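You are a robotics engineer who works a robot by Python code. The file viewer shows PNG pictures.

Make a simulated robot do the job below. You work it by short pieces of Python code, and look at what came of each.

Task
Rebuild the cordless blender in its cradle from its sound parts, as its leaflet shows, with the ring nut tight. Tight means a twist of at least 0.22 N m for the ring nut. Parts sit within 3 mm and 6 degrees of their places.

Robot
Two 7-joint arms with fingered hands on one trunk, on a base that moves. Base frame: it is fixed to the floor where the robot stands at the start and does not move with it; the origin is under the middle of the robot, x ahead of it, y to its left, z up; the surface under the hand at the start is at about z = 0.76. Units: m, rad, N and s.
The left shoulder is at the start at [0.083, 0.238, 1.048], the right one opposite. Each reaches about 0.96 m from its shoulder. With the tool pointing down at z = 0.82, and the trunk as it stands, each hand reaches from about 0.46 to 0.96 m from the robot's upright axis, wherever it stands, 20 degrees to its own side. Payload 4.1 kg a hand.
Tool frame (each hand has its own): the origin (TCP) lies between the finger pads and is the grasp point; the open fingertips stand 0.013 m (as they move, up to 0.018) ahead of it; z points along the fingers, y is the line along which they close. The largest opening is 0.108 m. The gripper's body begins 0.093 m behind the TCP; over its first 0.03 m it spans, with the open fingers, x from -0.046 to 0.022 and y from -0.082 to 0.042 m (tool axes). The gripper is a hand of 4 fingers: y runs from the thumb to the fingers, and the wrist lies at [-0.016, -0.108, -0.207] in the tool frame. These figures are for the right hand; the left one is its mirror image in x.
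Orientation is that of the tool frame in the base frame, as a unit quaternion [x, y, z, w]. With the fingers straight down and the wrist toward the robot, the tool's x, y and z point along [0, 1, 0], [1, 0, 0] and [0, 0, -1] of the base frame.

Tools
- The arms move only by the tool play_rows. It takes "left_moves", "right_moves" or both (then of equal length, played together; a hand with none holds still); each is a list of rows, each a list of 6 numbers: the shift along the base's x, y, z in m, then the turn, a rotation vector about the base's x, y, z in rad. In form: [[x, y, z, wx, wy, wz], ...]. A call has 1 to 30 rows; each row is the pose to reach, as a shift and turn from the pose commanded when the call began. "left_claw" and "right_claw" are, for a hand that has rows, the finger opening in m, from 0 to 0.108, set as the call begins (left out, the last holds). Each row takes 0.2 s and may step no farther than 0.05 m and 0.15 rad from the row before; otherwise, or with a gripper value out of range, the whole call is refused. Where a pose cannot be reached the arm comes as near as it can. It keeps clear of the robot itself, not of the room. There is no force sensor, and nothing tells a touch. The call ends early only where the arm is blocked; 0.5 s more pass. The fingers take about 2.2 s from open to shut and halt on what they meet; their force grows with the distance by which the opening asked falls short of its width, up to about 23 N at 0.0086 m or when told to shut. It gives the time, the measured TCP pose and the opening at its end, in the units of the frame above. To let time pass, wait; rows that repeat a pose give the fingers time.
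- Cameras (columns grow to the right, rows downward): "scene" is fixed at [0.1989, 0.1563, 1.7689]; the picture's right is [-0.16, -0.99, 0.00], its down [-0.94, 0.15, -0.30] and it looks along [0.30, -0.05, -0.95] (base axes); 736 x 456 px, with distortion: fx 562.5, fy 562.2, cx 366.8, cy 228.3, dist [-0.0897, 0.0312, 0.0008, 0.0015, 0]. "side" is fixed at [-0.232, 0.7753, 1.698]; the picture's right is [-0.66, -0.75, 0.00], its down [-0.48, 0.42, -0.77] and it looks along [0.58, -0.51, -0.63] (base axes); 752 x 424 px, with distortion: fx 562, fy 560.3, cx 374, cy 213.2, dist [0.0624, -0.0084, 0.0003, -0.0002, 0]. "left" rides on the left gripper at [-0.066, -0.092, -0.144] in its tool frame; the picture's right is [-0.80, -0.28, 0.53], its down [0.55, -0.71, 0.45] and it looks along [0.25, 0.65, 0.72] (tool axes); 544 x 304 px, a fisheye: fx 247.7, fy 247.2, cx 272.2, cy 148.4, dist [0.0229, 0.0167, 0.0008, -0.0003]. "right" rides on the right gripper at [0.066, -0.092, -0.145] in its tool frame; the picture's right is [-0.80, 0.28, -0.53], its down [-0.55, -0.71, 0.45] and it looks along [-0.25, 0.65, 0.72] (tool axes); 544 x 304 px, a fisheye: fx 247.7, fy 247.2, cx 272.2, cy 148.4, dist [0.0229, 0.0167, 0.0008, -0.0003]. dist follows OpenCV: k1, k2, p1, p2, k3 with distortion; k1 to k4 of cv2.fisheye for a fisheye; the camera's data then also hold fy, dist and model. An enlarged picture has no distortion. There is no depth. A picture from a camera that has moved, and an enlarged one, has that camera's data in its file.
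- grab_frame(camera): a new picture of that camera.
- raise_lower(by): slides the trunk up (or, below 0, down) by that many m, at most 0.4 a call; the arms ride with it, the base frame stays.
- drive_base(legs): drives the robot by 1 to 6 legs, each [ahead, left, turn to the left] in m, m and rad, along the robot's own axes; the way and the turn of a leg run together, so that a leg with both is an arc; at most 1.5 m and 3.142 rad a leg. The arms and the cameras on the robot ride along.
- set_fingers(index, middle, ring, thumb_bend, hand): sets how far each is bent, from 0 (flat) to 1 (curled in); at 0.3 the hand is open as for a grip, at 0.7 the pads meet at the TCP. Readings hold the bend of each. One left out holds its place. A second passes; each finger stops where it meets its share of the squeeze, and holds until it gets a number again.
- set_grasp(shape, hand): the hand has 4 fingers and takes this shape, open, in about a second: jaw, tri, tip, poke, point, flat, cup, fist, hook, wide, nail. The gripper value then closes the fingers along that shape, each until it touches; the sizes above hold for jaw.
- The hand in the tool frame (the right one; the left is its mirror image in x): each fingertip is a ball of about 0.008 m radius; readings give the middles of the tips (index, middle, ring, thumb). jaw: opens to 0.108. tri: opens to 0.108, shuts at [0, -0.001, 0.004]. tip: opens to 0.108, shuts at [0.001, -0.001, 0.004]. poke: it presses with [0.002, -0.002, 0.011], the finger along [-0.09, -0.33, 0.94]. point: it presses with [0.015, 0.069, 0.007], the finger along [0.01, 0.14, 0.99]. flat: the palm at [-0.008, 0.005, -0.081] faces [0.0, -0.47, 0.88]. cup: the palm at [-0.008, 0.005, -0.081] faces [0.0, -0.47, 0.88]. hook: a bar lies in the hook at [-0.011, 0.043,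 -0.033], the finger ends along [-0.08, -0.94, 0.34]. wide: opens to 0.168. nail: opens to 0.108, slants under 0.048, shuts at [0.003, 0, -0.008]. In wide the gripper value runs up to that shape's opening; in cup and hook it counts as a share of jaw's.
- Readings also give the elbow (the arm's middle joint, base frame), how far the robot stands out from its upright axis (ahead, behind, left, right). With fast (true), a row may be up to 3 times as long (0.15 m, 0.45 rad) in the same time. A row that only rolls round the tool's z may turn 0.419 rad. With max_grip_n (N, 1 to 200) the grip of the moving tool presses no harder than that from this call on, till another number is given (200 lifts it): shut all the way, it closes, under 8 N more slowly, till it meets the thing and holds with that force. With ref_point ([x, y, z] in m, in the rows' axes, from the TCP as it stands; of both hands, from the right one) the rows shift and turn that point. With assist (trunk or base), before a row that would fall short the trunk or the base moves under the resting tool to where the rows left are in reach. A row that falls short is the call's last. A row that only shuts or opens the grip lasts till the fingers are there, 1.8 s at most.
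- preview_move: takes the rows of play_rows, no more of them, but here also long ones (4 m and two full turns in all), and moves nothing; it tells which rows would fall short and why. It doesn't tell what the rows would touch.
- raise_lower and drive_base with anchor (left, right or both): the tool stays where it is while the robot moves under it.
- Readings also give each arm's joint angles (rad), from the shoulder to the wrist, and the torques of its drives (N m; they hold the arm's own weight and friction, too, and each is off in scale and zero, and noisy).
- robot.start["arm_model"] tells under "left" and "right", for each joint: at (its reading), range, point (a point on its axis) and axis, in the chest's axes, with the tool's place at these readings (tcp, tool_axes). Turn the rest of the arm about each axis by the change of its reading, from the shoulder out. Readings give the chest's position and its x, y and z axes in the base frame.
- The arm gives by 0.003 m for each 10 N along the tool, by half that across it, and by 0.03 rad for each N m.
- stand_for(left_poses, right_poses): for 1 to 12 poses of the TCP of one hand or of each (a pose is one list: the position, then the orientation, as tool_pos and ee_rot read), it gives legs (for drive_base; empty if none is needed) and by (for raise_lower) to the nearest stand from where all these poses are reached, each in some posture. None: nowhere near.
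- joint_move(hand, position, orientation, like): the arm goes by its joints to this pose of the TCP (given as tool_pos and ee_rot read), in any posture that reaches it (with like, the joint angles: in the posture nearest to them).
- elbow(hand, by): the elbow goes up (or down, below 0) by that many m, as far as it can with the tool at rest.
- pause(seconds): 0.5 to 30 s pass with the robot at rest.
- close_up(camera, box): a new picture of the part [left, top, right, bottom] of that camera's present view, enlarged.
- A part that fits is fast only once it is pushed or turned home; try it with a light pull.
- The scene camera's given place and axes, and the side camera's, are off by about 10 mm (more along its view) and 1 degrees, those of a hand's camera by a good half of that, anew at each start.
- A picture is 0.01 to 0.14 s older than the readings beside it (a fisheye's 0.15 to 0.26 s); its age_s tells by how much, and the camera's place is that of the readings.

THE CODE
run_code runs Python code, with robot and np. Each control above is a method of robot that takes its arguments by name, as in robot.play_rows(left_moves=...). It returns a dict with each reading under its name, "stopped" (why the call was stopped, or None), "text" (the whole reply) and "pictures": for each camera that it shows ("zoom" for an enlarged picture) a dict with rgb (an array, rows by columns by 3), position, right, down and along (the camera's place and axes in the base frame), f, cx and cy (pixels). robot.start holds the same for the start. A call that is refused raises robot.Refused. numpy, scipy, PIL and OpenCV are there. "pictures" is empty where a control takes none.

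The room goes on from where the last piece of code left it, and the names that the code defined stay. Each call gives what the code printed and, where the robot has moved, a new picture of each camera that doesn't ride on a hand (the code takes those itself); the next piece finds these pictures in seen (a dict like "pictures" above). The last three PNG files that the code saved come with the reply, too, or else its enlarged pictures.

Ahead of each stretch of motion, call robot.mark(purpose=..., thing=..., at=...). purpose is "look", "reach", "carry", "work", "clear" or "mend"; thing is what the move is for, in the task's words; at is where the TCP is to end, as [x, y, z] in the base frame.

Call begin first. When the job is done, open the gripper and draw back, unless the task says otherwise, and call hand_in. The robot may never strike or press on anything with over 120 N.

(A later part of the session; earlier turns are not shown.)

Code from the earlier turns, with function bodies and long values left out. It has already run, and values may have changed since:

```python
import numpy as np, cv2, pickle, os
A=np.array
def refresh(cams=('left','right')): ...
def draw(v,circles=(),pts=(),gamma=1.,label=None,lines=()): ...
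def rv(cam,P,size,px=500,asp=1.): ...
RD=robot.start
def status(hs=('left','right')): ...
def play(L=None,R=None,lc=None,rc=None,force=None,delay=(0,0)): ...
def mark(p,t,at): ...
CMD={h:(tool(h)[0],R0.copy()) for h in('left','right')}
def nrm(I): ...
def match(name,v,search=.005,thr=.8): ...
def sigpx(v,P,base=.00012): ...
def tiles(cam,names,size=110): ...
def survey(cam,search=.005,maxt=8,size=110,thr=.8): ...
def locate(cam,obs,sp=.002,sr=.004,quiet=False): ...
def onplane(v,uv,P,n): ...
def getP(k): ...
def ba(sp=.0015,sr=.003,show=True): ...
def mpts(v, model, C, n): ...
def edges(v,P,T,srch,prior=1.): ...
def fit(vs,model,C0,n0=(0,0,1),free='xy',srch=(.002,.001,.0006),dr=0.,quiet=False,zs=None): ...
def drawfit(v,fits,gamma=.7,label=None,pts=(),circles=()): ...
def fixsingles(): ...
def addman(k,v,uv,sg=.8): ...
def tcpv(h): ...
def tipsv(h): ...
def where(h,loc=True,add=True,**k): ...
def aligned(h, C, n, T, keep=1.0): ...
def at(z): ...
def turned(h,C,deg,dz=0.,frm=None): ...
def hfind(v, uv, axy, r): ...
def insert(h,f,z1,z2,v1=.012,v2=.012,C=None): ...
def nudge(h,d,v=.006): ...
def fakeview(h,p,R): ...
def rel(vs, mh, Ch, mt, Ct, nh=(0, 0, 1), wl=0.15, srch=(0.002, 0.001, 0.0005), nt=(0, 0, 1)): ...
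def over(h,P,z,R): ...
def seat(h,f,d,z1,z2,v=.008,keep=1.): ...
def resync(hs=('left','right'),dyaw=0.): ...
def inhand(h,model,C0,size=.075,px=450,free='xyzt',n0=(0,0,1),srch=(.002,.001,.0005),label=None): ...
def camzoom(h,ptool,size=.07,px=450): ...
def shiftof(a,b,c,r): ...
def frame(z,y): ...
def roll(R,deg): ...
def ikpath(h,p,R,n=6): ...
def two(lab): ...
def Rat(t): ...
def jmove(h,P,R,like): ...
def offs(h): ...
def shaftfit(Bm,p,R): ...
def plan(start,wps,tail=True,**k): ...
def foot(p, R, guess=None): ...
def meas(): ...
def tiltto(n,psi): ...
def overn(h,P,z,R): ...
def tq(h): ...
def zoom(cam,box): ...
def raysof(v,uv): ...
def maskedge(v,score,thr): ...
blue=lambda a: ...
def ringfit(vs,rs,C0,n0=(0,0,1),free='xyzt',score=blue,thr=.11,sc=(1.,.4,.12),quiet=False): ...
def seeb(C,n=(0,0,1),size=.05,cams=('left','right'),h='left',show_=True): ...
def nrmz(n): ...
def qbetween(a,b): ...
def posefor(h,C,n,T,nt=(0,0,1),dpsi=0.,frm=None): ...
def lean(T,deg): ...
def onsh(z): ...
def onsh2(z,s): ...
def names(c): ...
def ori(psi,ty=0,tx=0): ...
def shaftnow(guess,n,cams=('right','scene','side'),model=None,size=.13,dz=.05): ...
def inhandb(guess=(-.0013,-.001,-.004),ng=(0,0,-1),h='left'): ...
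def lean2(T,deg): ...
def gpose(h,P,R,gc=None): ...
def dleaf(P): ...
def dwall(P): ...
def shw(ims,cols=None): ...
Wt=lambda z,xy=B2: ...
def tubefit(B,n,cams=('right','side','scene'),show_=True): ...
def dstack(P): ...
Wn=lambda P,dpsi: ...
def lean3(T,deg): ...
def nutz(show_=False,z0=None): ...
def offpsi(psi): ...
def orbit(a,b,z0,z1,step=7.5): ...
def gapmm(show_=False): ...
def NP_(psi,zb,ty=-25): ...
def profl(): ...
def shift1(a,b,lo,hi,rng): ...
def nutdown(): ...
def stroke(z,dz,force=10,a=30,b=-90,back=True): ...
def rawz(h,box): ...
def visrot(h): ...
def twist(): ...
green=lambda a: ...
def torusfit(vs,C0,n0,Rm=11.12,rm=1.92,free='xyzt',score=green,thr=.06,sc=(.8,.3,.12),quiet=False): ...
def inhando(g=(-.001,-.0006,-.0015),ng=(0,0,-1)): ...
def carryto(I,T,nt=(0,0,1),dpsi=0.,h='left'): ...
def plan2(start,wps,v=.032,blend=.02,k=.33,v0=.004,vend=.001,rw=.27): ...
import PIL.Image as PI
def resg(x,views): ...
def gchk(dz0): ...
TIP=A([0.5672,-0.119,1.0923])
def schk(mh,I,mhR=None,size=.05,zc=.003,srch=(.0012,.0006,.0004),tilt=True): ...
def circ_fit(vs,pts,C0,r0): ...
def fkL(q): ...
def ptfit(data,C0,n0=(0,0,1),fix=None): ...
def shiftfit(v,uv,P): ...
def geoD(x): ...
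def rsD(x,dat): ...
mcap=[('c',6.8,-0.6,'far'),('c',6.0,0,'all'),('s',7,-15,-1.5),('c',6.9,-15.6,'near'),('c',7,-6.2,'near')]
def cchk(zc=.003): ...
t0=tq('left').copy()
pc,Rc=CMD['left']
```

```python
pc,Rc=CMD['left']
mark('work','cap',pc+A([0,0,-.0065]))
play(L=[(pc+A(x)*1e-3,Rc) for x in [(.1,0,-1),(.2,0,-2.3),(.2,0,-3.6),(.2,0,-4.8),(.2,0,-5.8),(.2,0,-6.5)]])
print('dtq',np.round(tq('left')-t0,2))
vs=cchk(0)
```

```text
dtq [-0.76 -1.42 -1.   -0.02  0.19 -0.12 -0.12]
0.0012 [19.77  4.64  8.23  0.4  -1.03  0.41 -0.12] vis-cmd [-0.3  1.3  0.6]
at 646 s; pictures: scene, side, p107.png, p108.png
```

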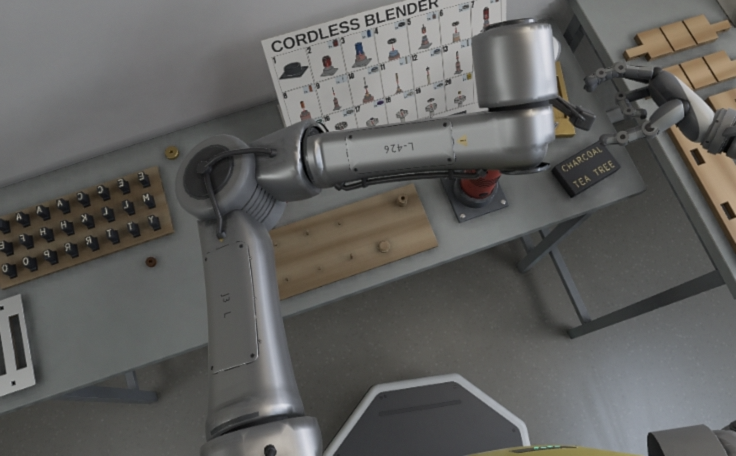

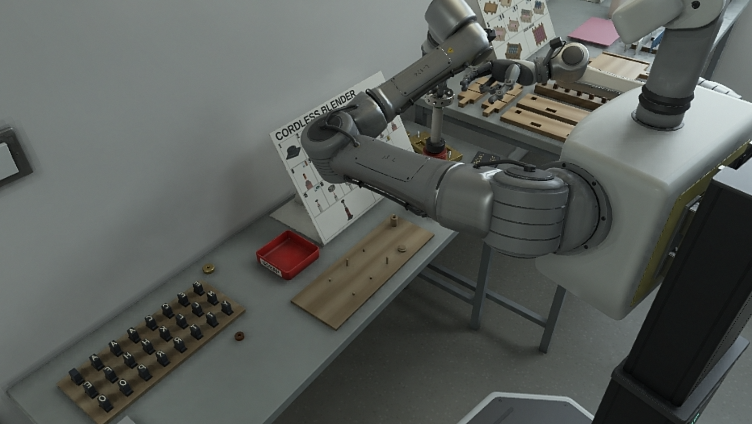

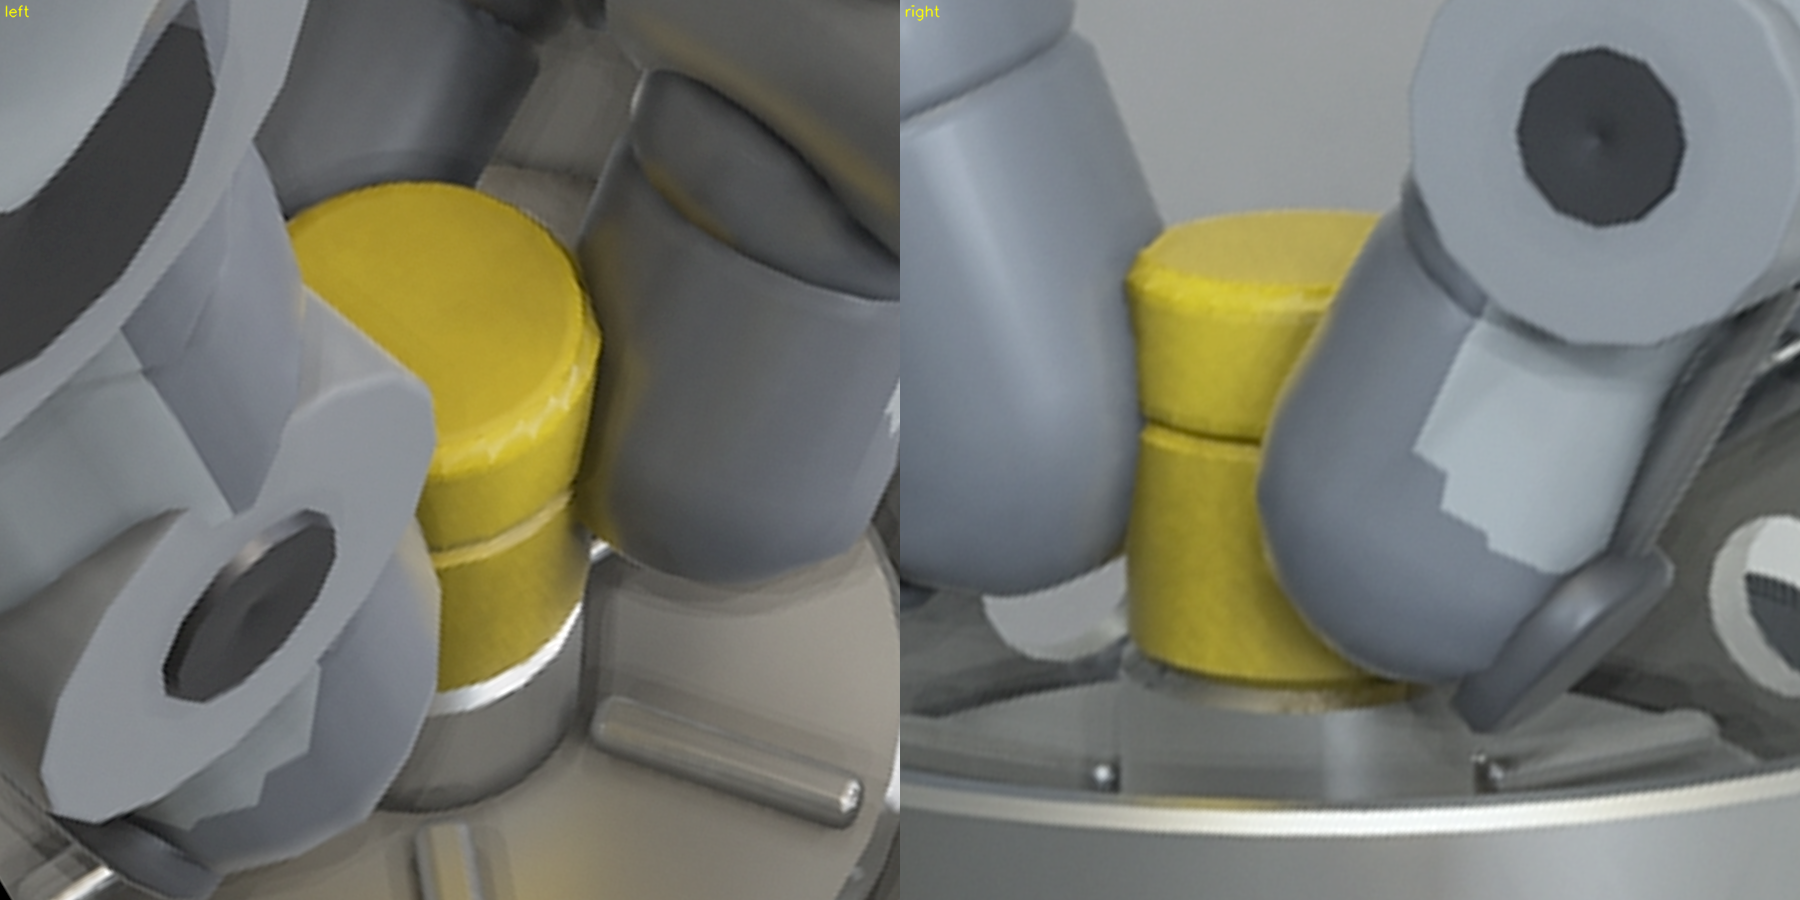

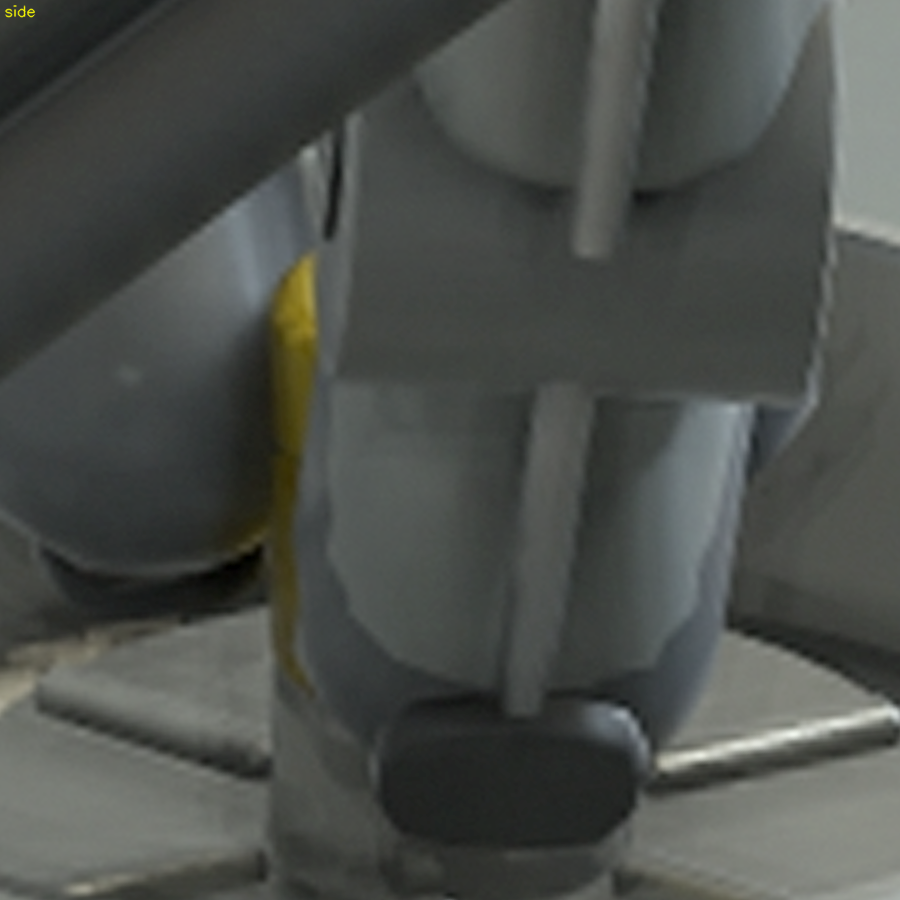

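```python
pc,Rc=CMD['left']
mark('work','cap',pc+A([0,0,-.002]))
play(L=[(pc+A(x)*1e-3,Rc) for x in [(.2,-.1,-1),(.3,-.2,-2),(.3,-.2,-2.3)]])
print('dtq',np.round(tq('left')-t0,2))
vs=cchk(0)
```

```text
dtq [-2.41 -1.5  -2.16 -0.52  0.62 -0.39 -0.11]
0.0006 [18.12  4.56  7.07 -0.1  -0.6   0.14 -0.11] vis-cmd [-1.   0.1  0.5]
at 647 s; pictures: scene, side, p109.png, p110.png
```

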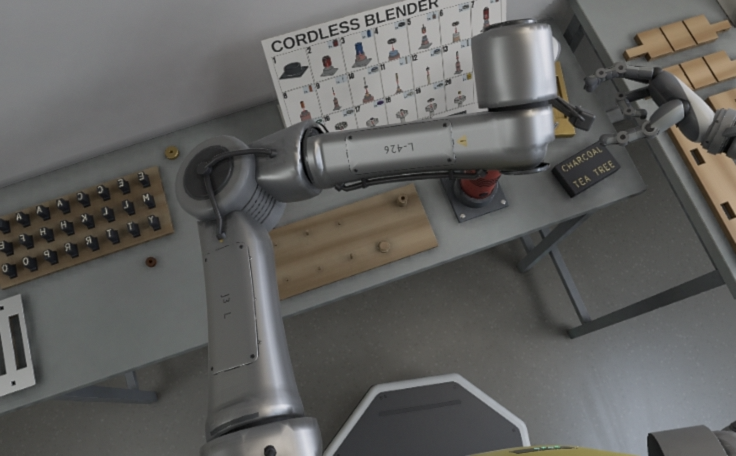

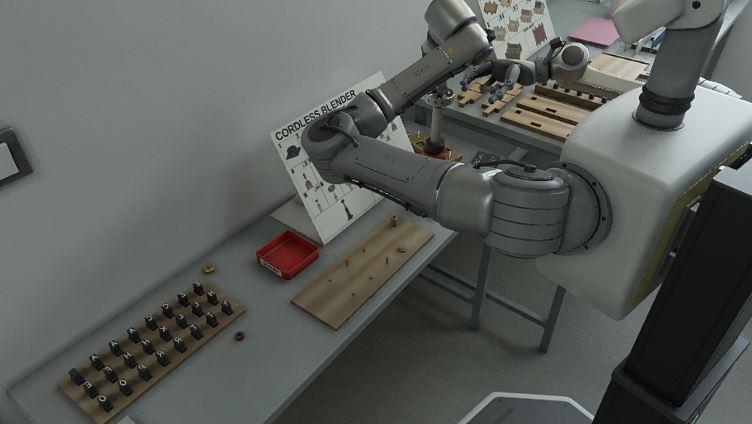

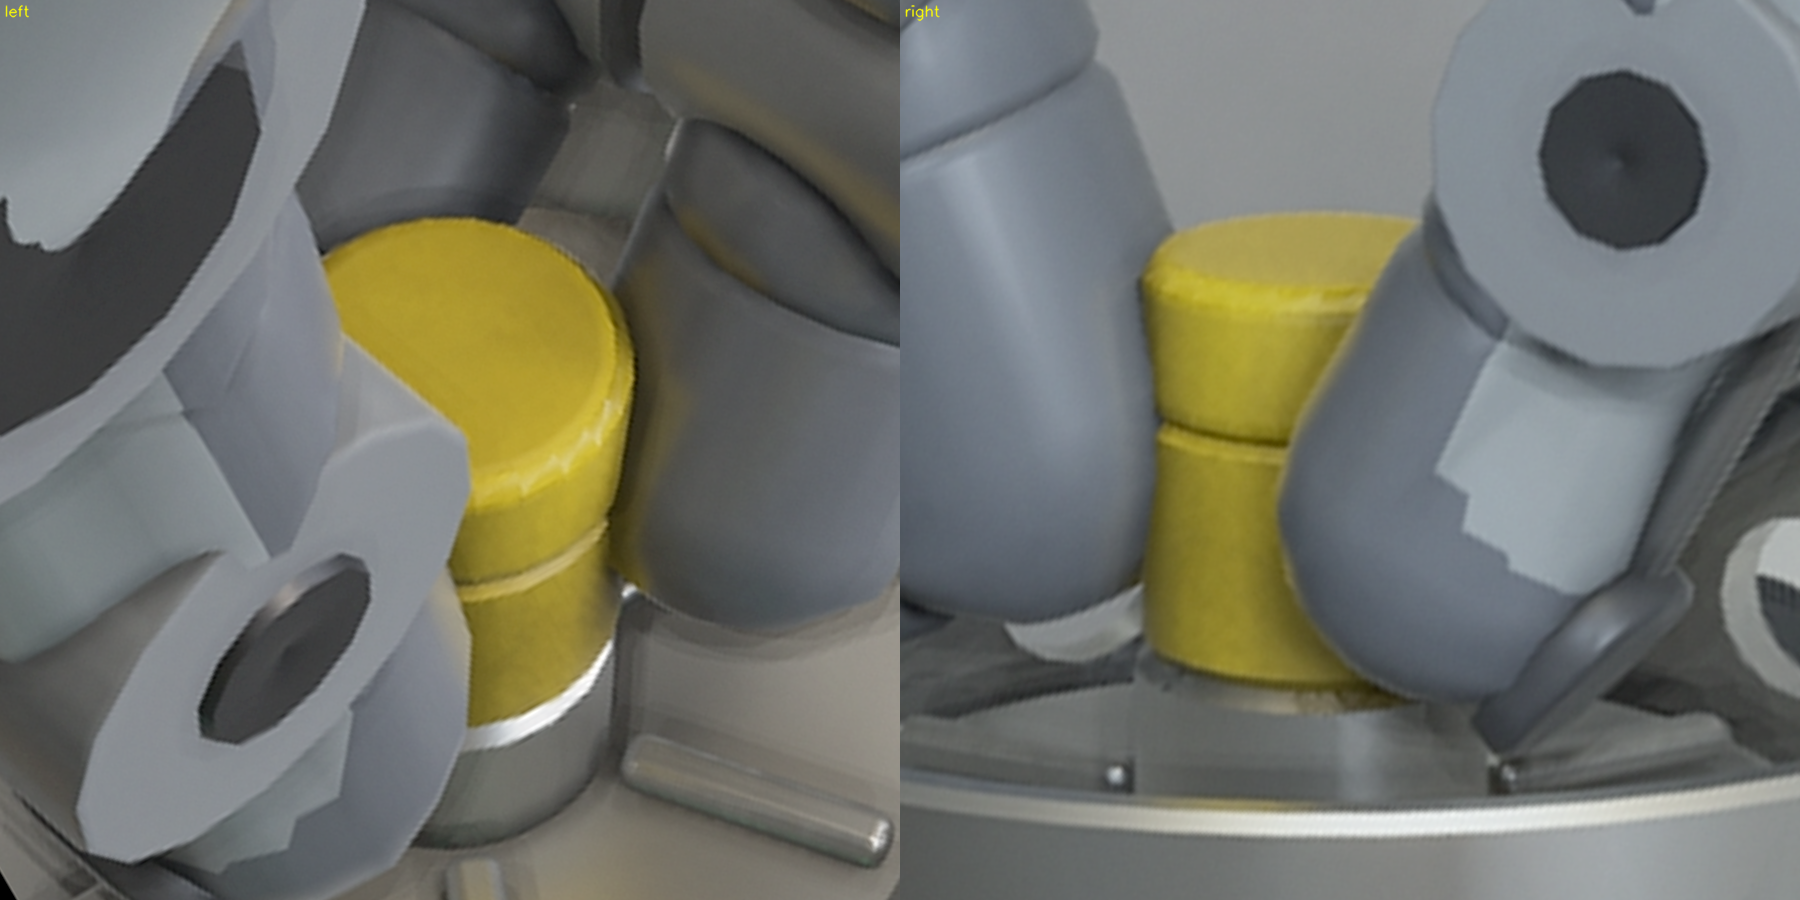

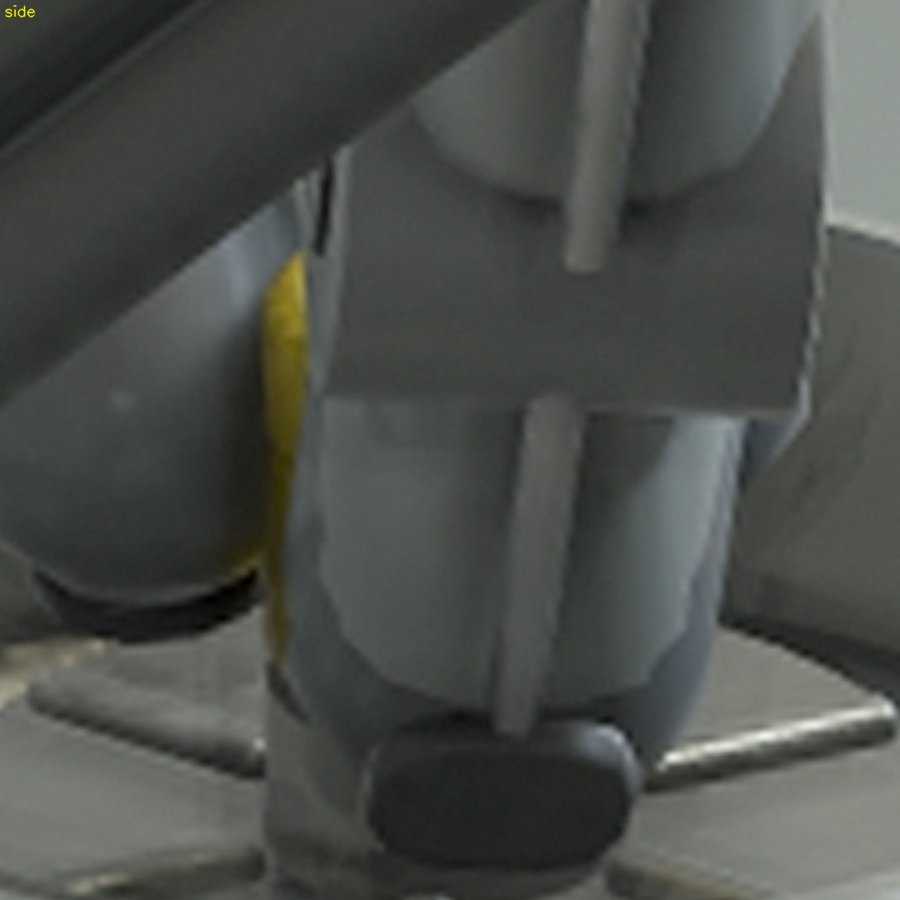

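```python
pc,Rc=CMD['left']
mark('clear','cap',pc+A([0,0,.045]))
play(L=[(pc+A([0,0,.0015]),Rc),(pc+A([0,0,.0028]),Rc),(pc+A([0,0,.003]),Rc)],lc=.019)
print('dtq',np.round(tq('left')-t0,2),RD['left_width'],RD['left_fingertips'])
refresh()
vs=[rv(c,TIP+A([0,0,-.003]),0.08,900) for c in ['left','right']]
shw([draw(v,gamma=.8) for v in vs],2)
```

```text
dtq [ 0.64 -1.23  0.11  0.59 -0.02  0.04 -0.02] 0.0178 [[-0.0098, 0.0181, 0.0053], [0.0105, 0.0175, 0.0046], [0.0269, -0.0066, -0.0643], [0.0007, -0.0201, 0.0039]]
at 648 s; pictures: scene, side, p111.png
```

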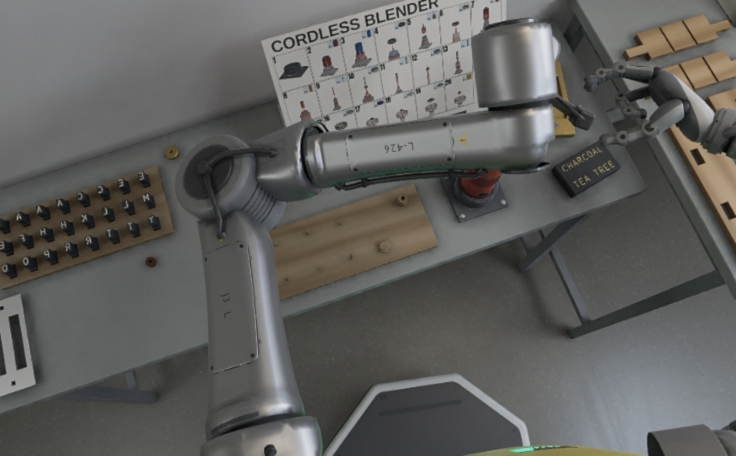

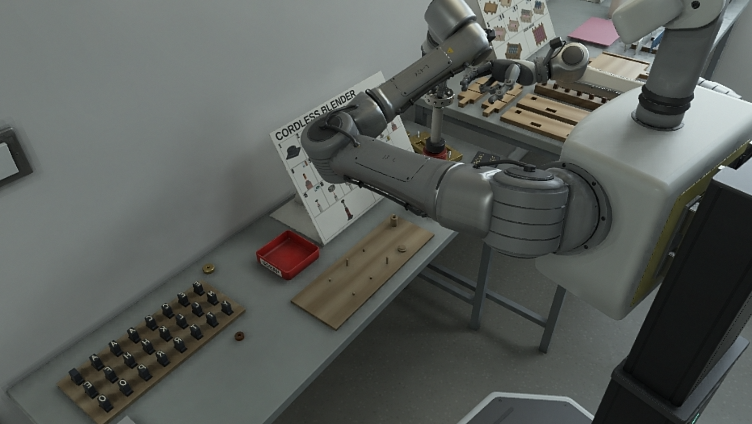

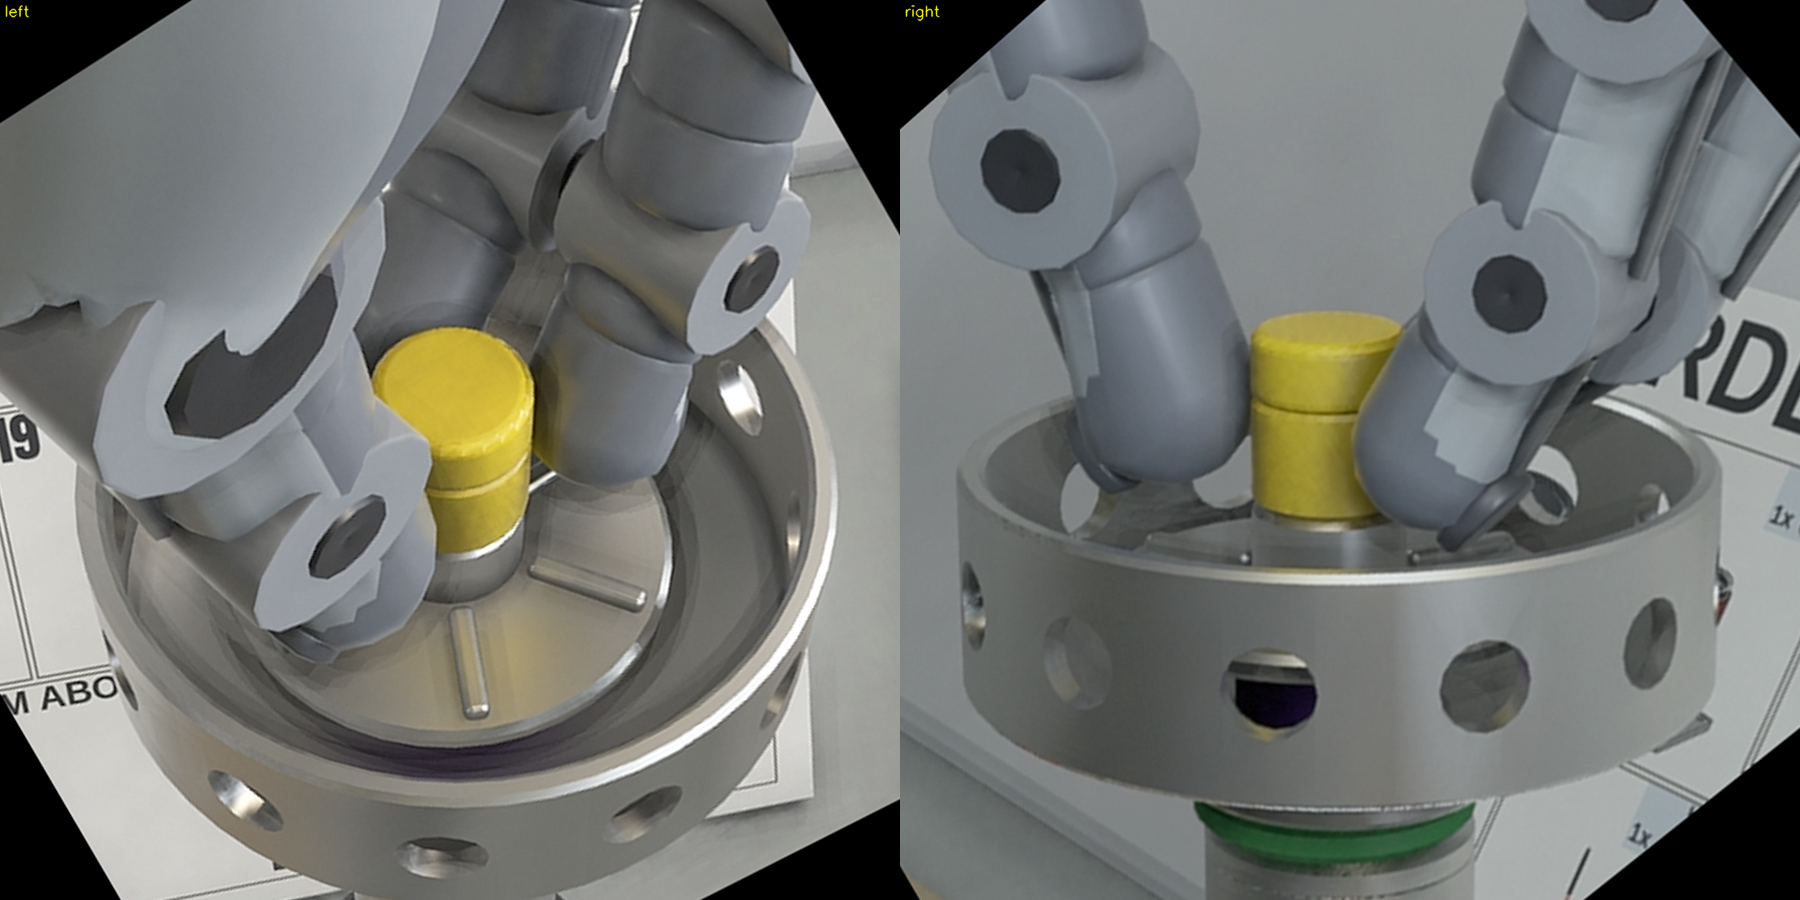

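```python
pc,Rc=CMD['left']
pE=A([0.47,0.12,1.12])
mark('clear','cap',pE)
play(L=plan(CMD['left'],[(pc+A([0,0,.014]),Rc)],tail=False,v=.007),lc=.022)
play(L=plan(CMD['left'],[(pc+A([0,0,.045]),Rc),(pc+A([-.03,.08,.05]),Rc),(pE,ori(-20,0,0))],v=.035),lc=.08)
refresh(); status()
vs=[rv(c,A([0.567,-0.119,0.93]),0.40,900) for c in ['scene','side']]
shw([draw(v,gamma=.8) for v in vs],2)
vt=[rv(c,A([0.567,-0.119,1.075]),0.09,600) for c in ['scene','side','right']]
shw([draw(v,gamma=.8) for v in vt],3)
```

```text
left pos [0.4854 0.087  1.127 ] err mm [ 15.4 -33.    7. ] rot err deg [-0.12 -0.23 -3.51] w 0.0834 q [ 1.08  0.69 -0.51  2.52  1.13 -2.01  1.18]
right pos [ 0.5607 -0.2531  1.0499] err mm [-1.3  1.9 -0.1] rot err deg [-0.09  0.61  0.16] w 0.0753 q [ 0.17  1.13 -0.18  1.84 -1.13  0.61 -2.68]
at 652 s; pictures: scene, side, p112.png, p113.png
```

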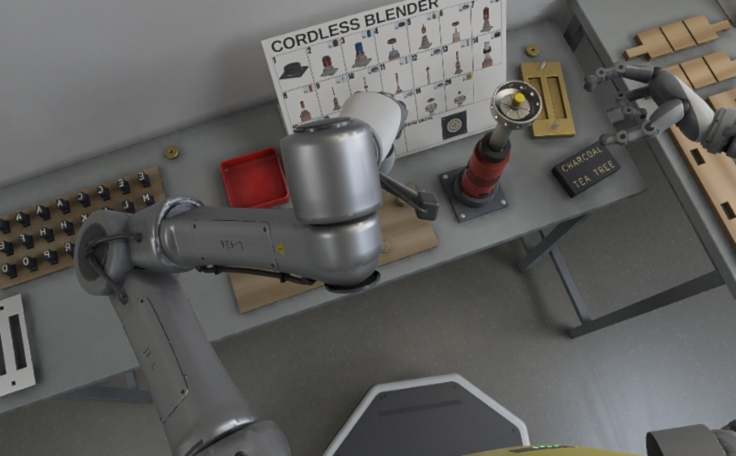

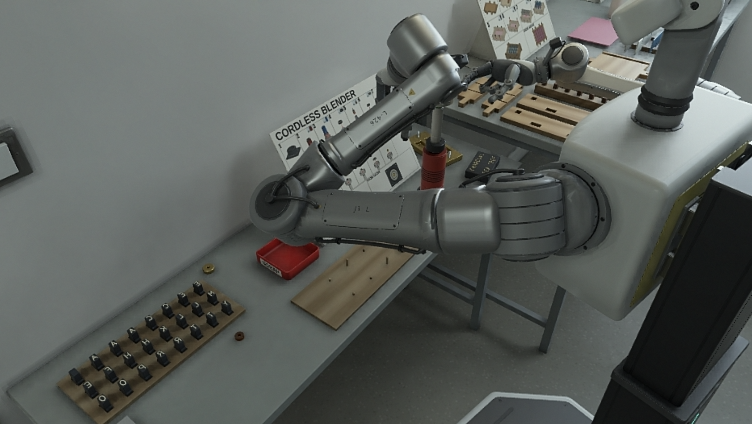

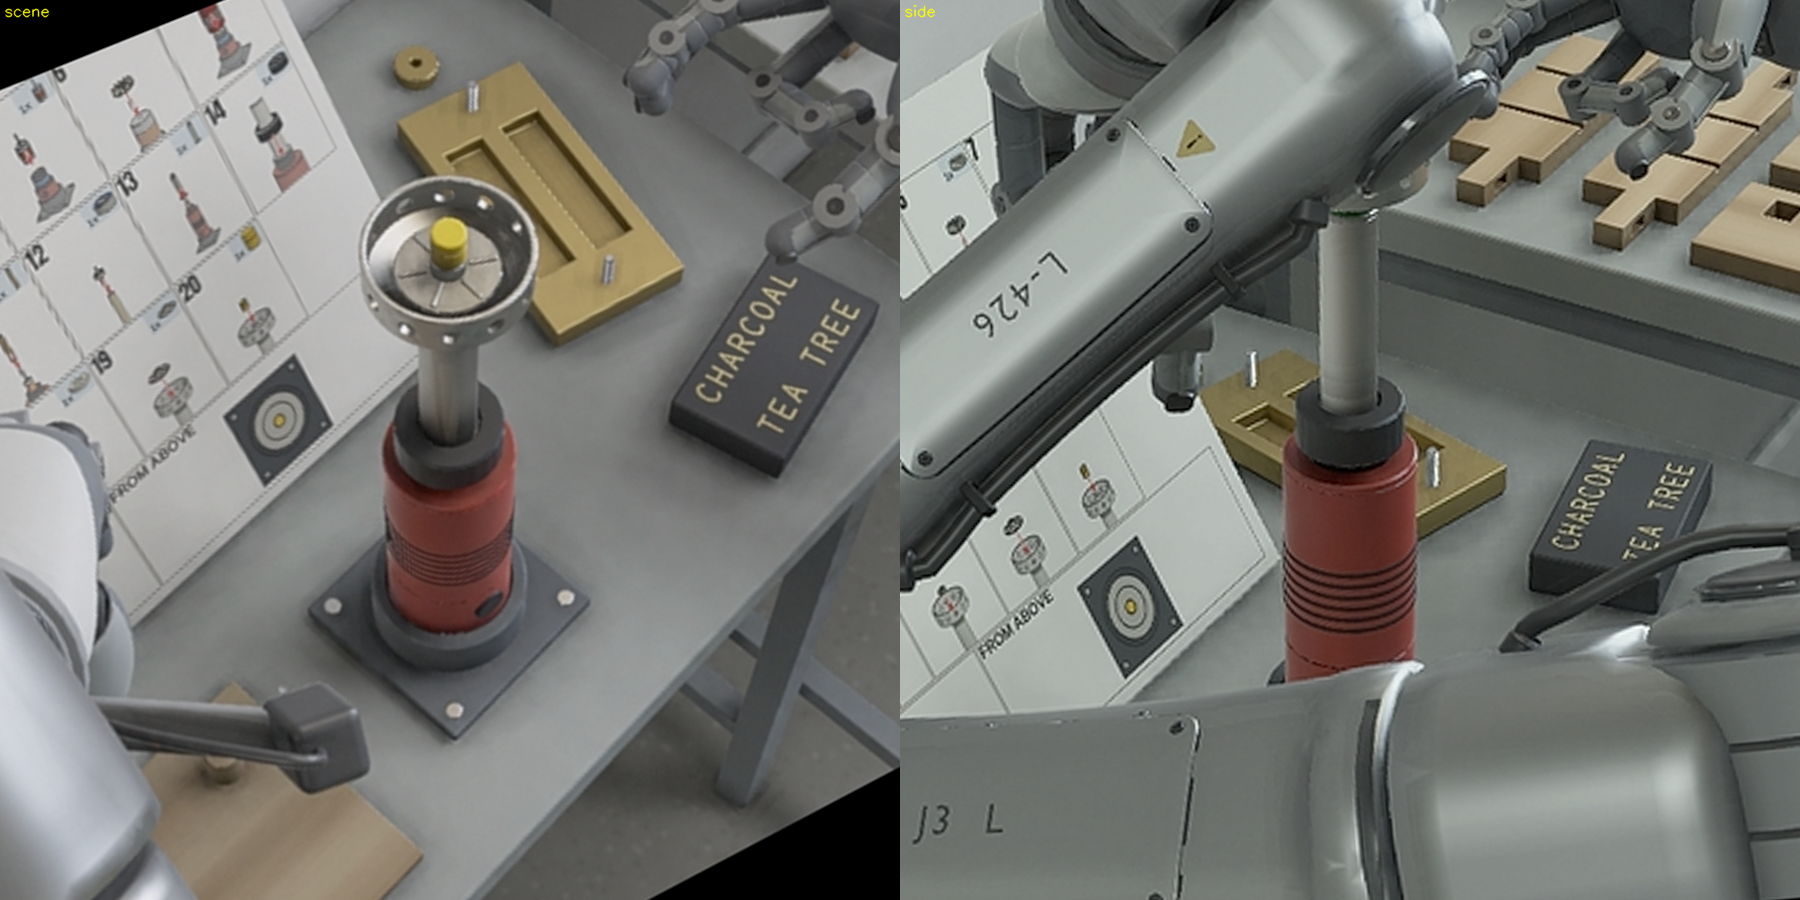

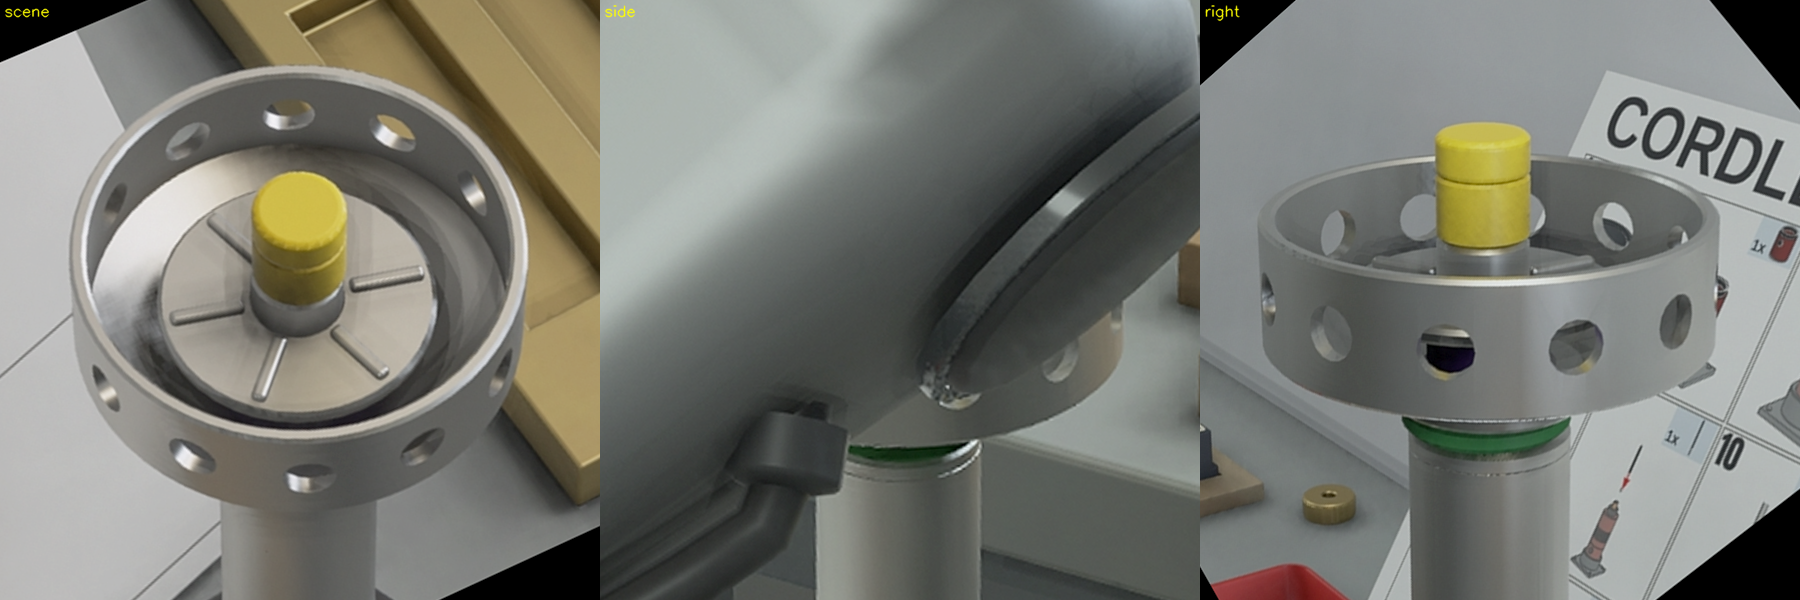

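```python
vn=[rv(c,A([0.567,-0.119,0.94]),0.11,600) for c in ['scene','side','right','left']]
vb=[rv(c,A([0.567,-0.119,0.80]),0.14,600) for c in ['scene','left']]
shw([draw(v,gamma=.7) for v in vn+vb if v is not None],3)
fc=fit([vt[0]],mcap,A([0.567,-0.119,1.0994]),free='xy'); print('axis at top and at the cup',at(1.0994),at(0.78))
a=robot.start['pictures']['scene']['rgb'] if 'scene' in robot.start['pictures'] else None
b=robot.grab_frame(camera='scene')['pictures']['scene']['rgb']
a2=robot.start['pictures']['side']['rgb']; b2=robot.grab_frame(camera='side')['pictures']['side']['rgb']
top=np.hstack([a,b]); bot=np.hstack([a2,b2])
W=max(top.shape[1],bot.shape[1]); pad=lambda i:np.pad(i,((0,0),(0,W-i.shape[1]),(0,0)))
PI.fromarray(np.vstack([pad(top),pad(bot)])).save('cmp.png')
```

```text
fit [ 0.5672 -0.119   1.0994] tilt deg [0. 0.] ['scene 77%'] 
axis at top and at the cup [ 0.5672 -0.1185  1.0994] [ 0.5672 -0.1185  0.78  ]
at 652 s; pictures: p114.png, cmp.png
```

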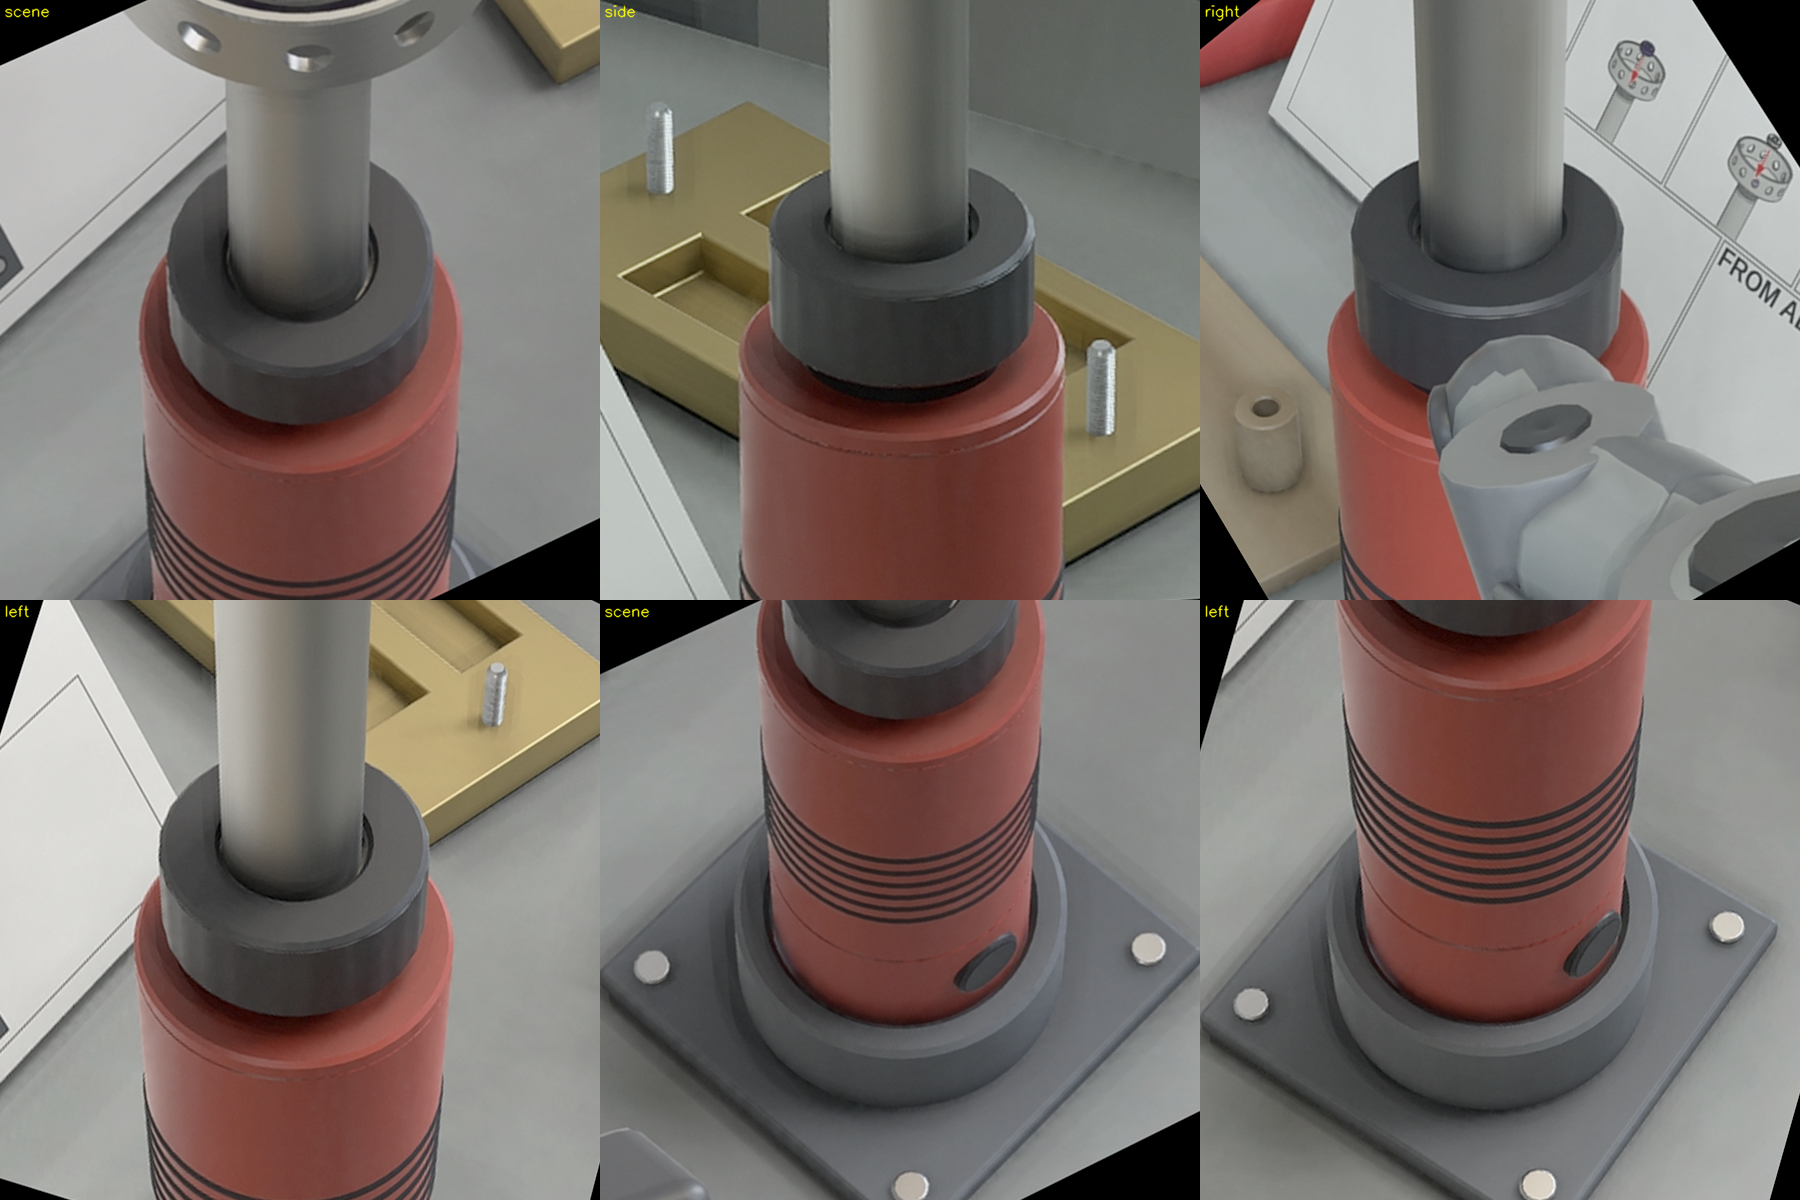

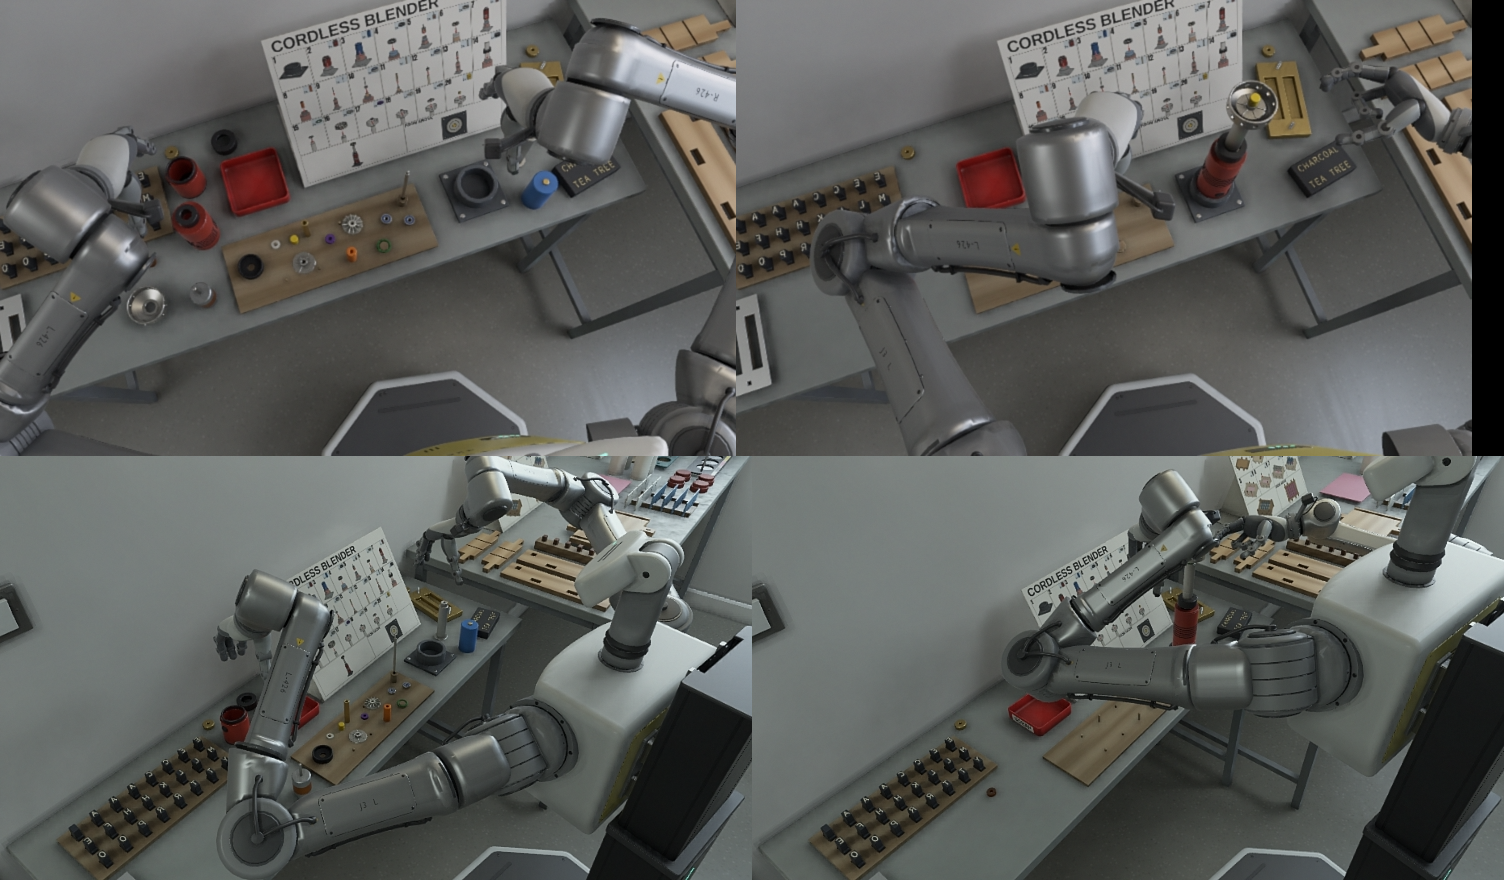

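```python
g=robot.grab_frame(camera='left')['pictures']['left']['rgb']; PI.fromarray(g).resize((1088,608)).save('l.png')
g=robot.grab_frame(camera='right')['pictures']['right']['rgb']; PI.fromarray(g).resize((1088,608)).save('r.png')
```

```text
at 652 s; pictures: l.png, r.png
```

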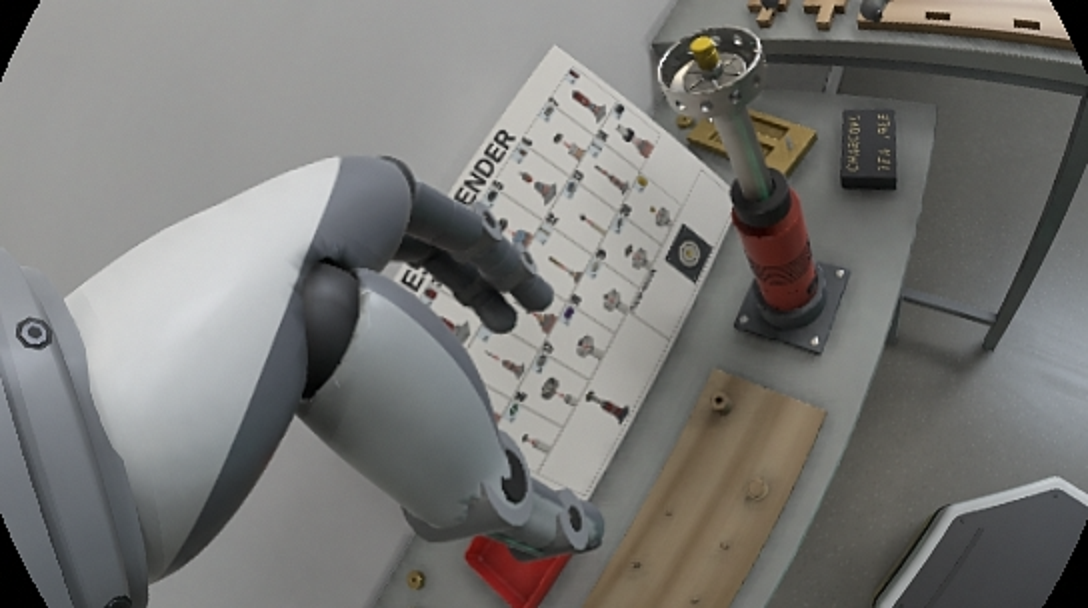

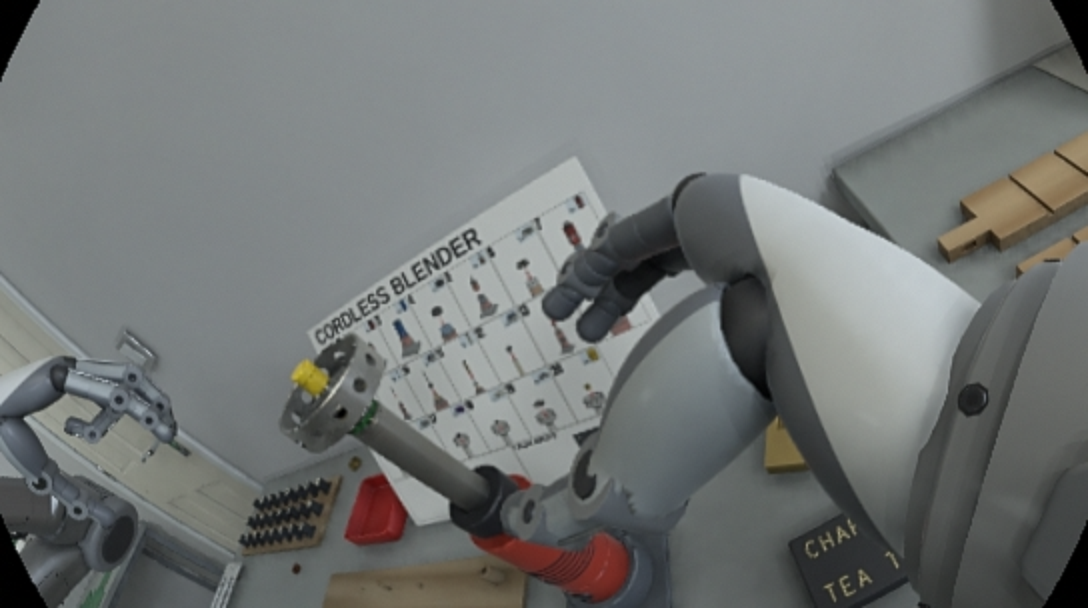

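```python
z1=robot.close_up(camera='left',box=[286,185,322,221])['pictures']['zoom']['rgb']
z2=robot.close_up(camera='left',box=[290,5,465,180])['pictures']['zoom']['rgb']
i1=PI.fromarray(z1).resize((850,850),PI.LANCZOS).rotate(-62,resample=PI.BICUBIC); i2=PI.fromarray(z2).resize((850,850),PI.LANCZOS).rotate(-20,resample=PI.BICUBIC)
PI.fromarray(np.hstack([np.array(i1),np.array(i2)])).save('fin.png')
```

```text
at 652 s; pictures: fin.png
```

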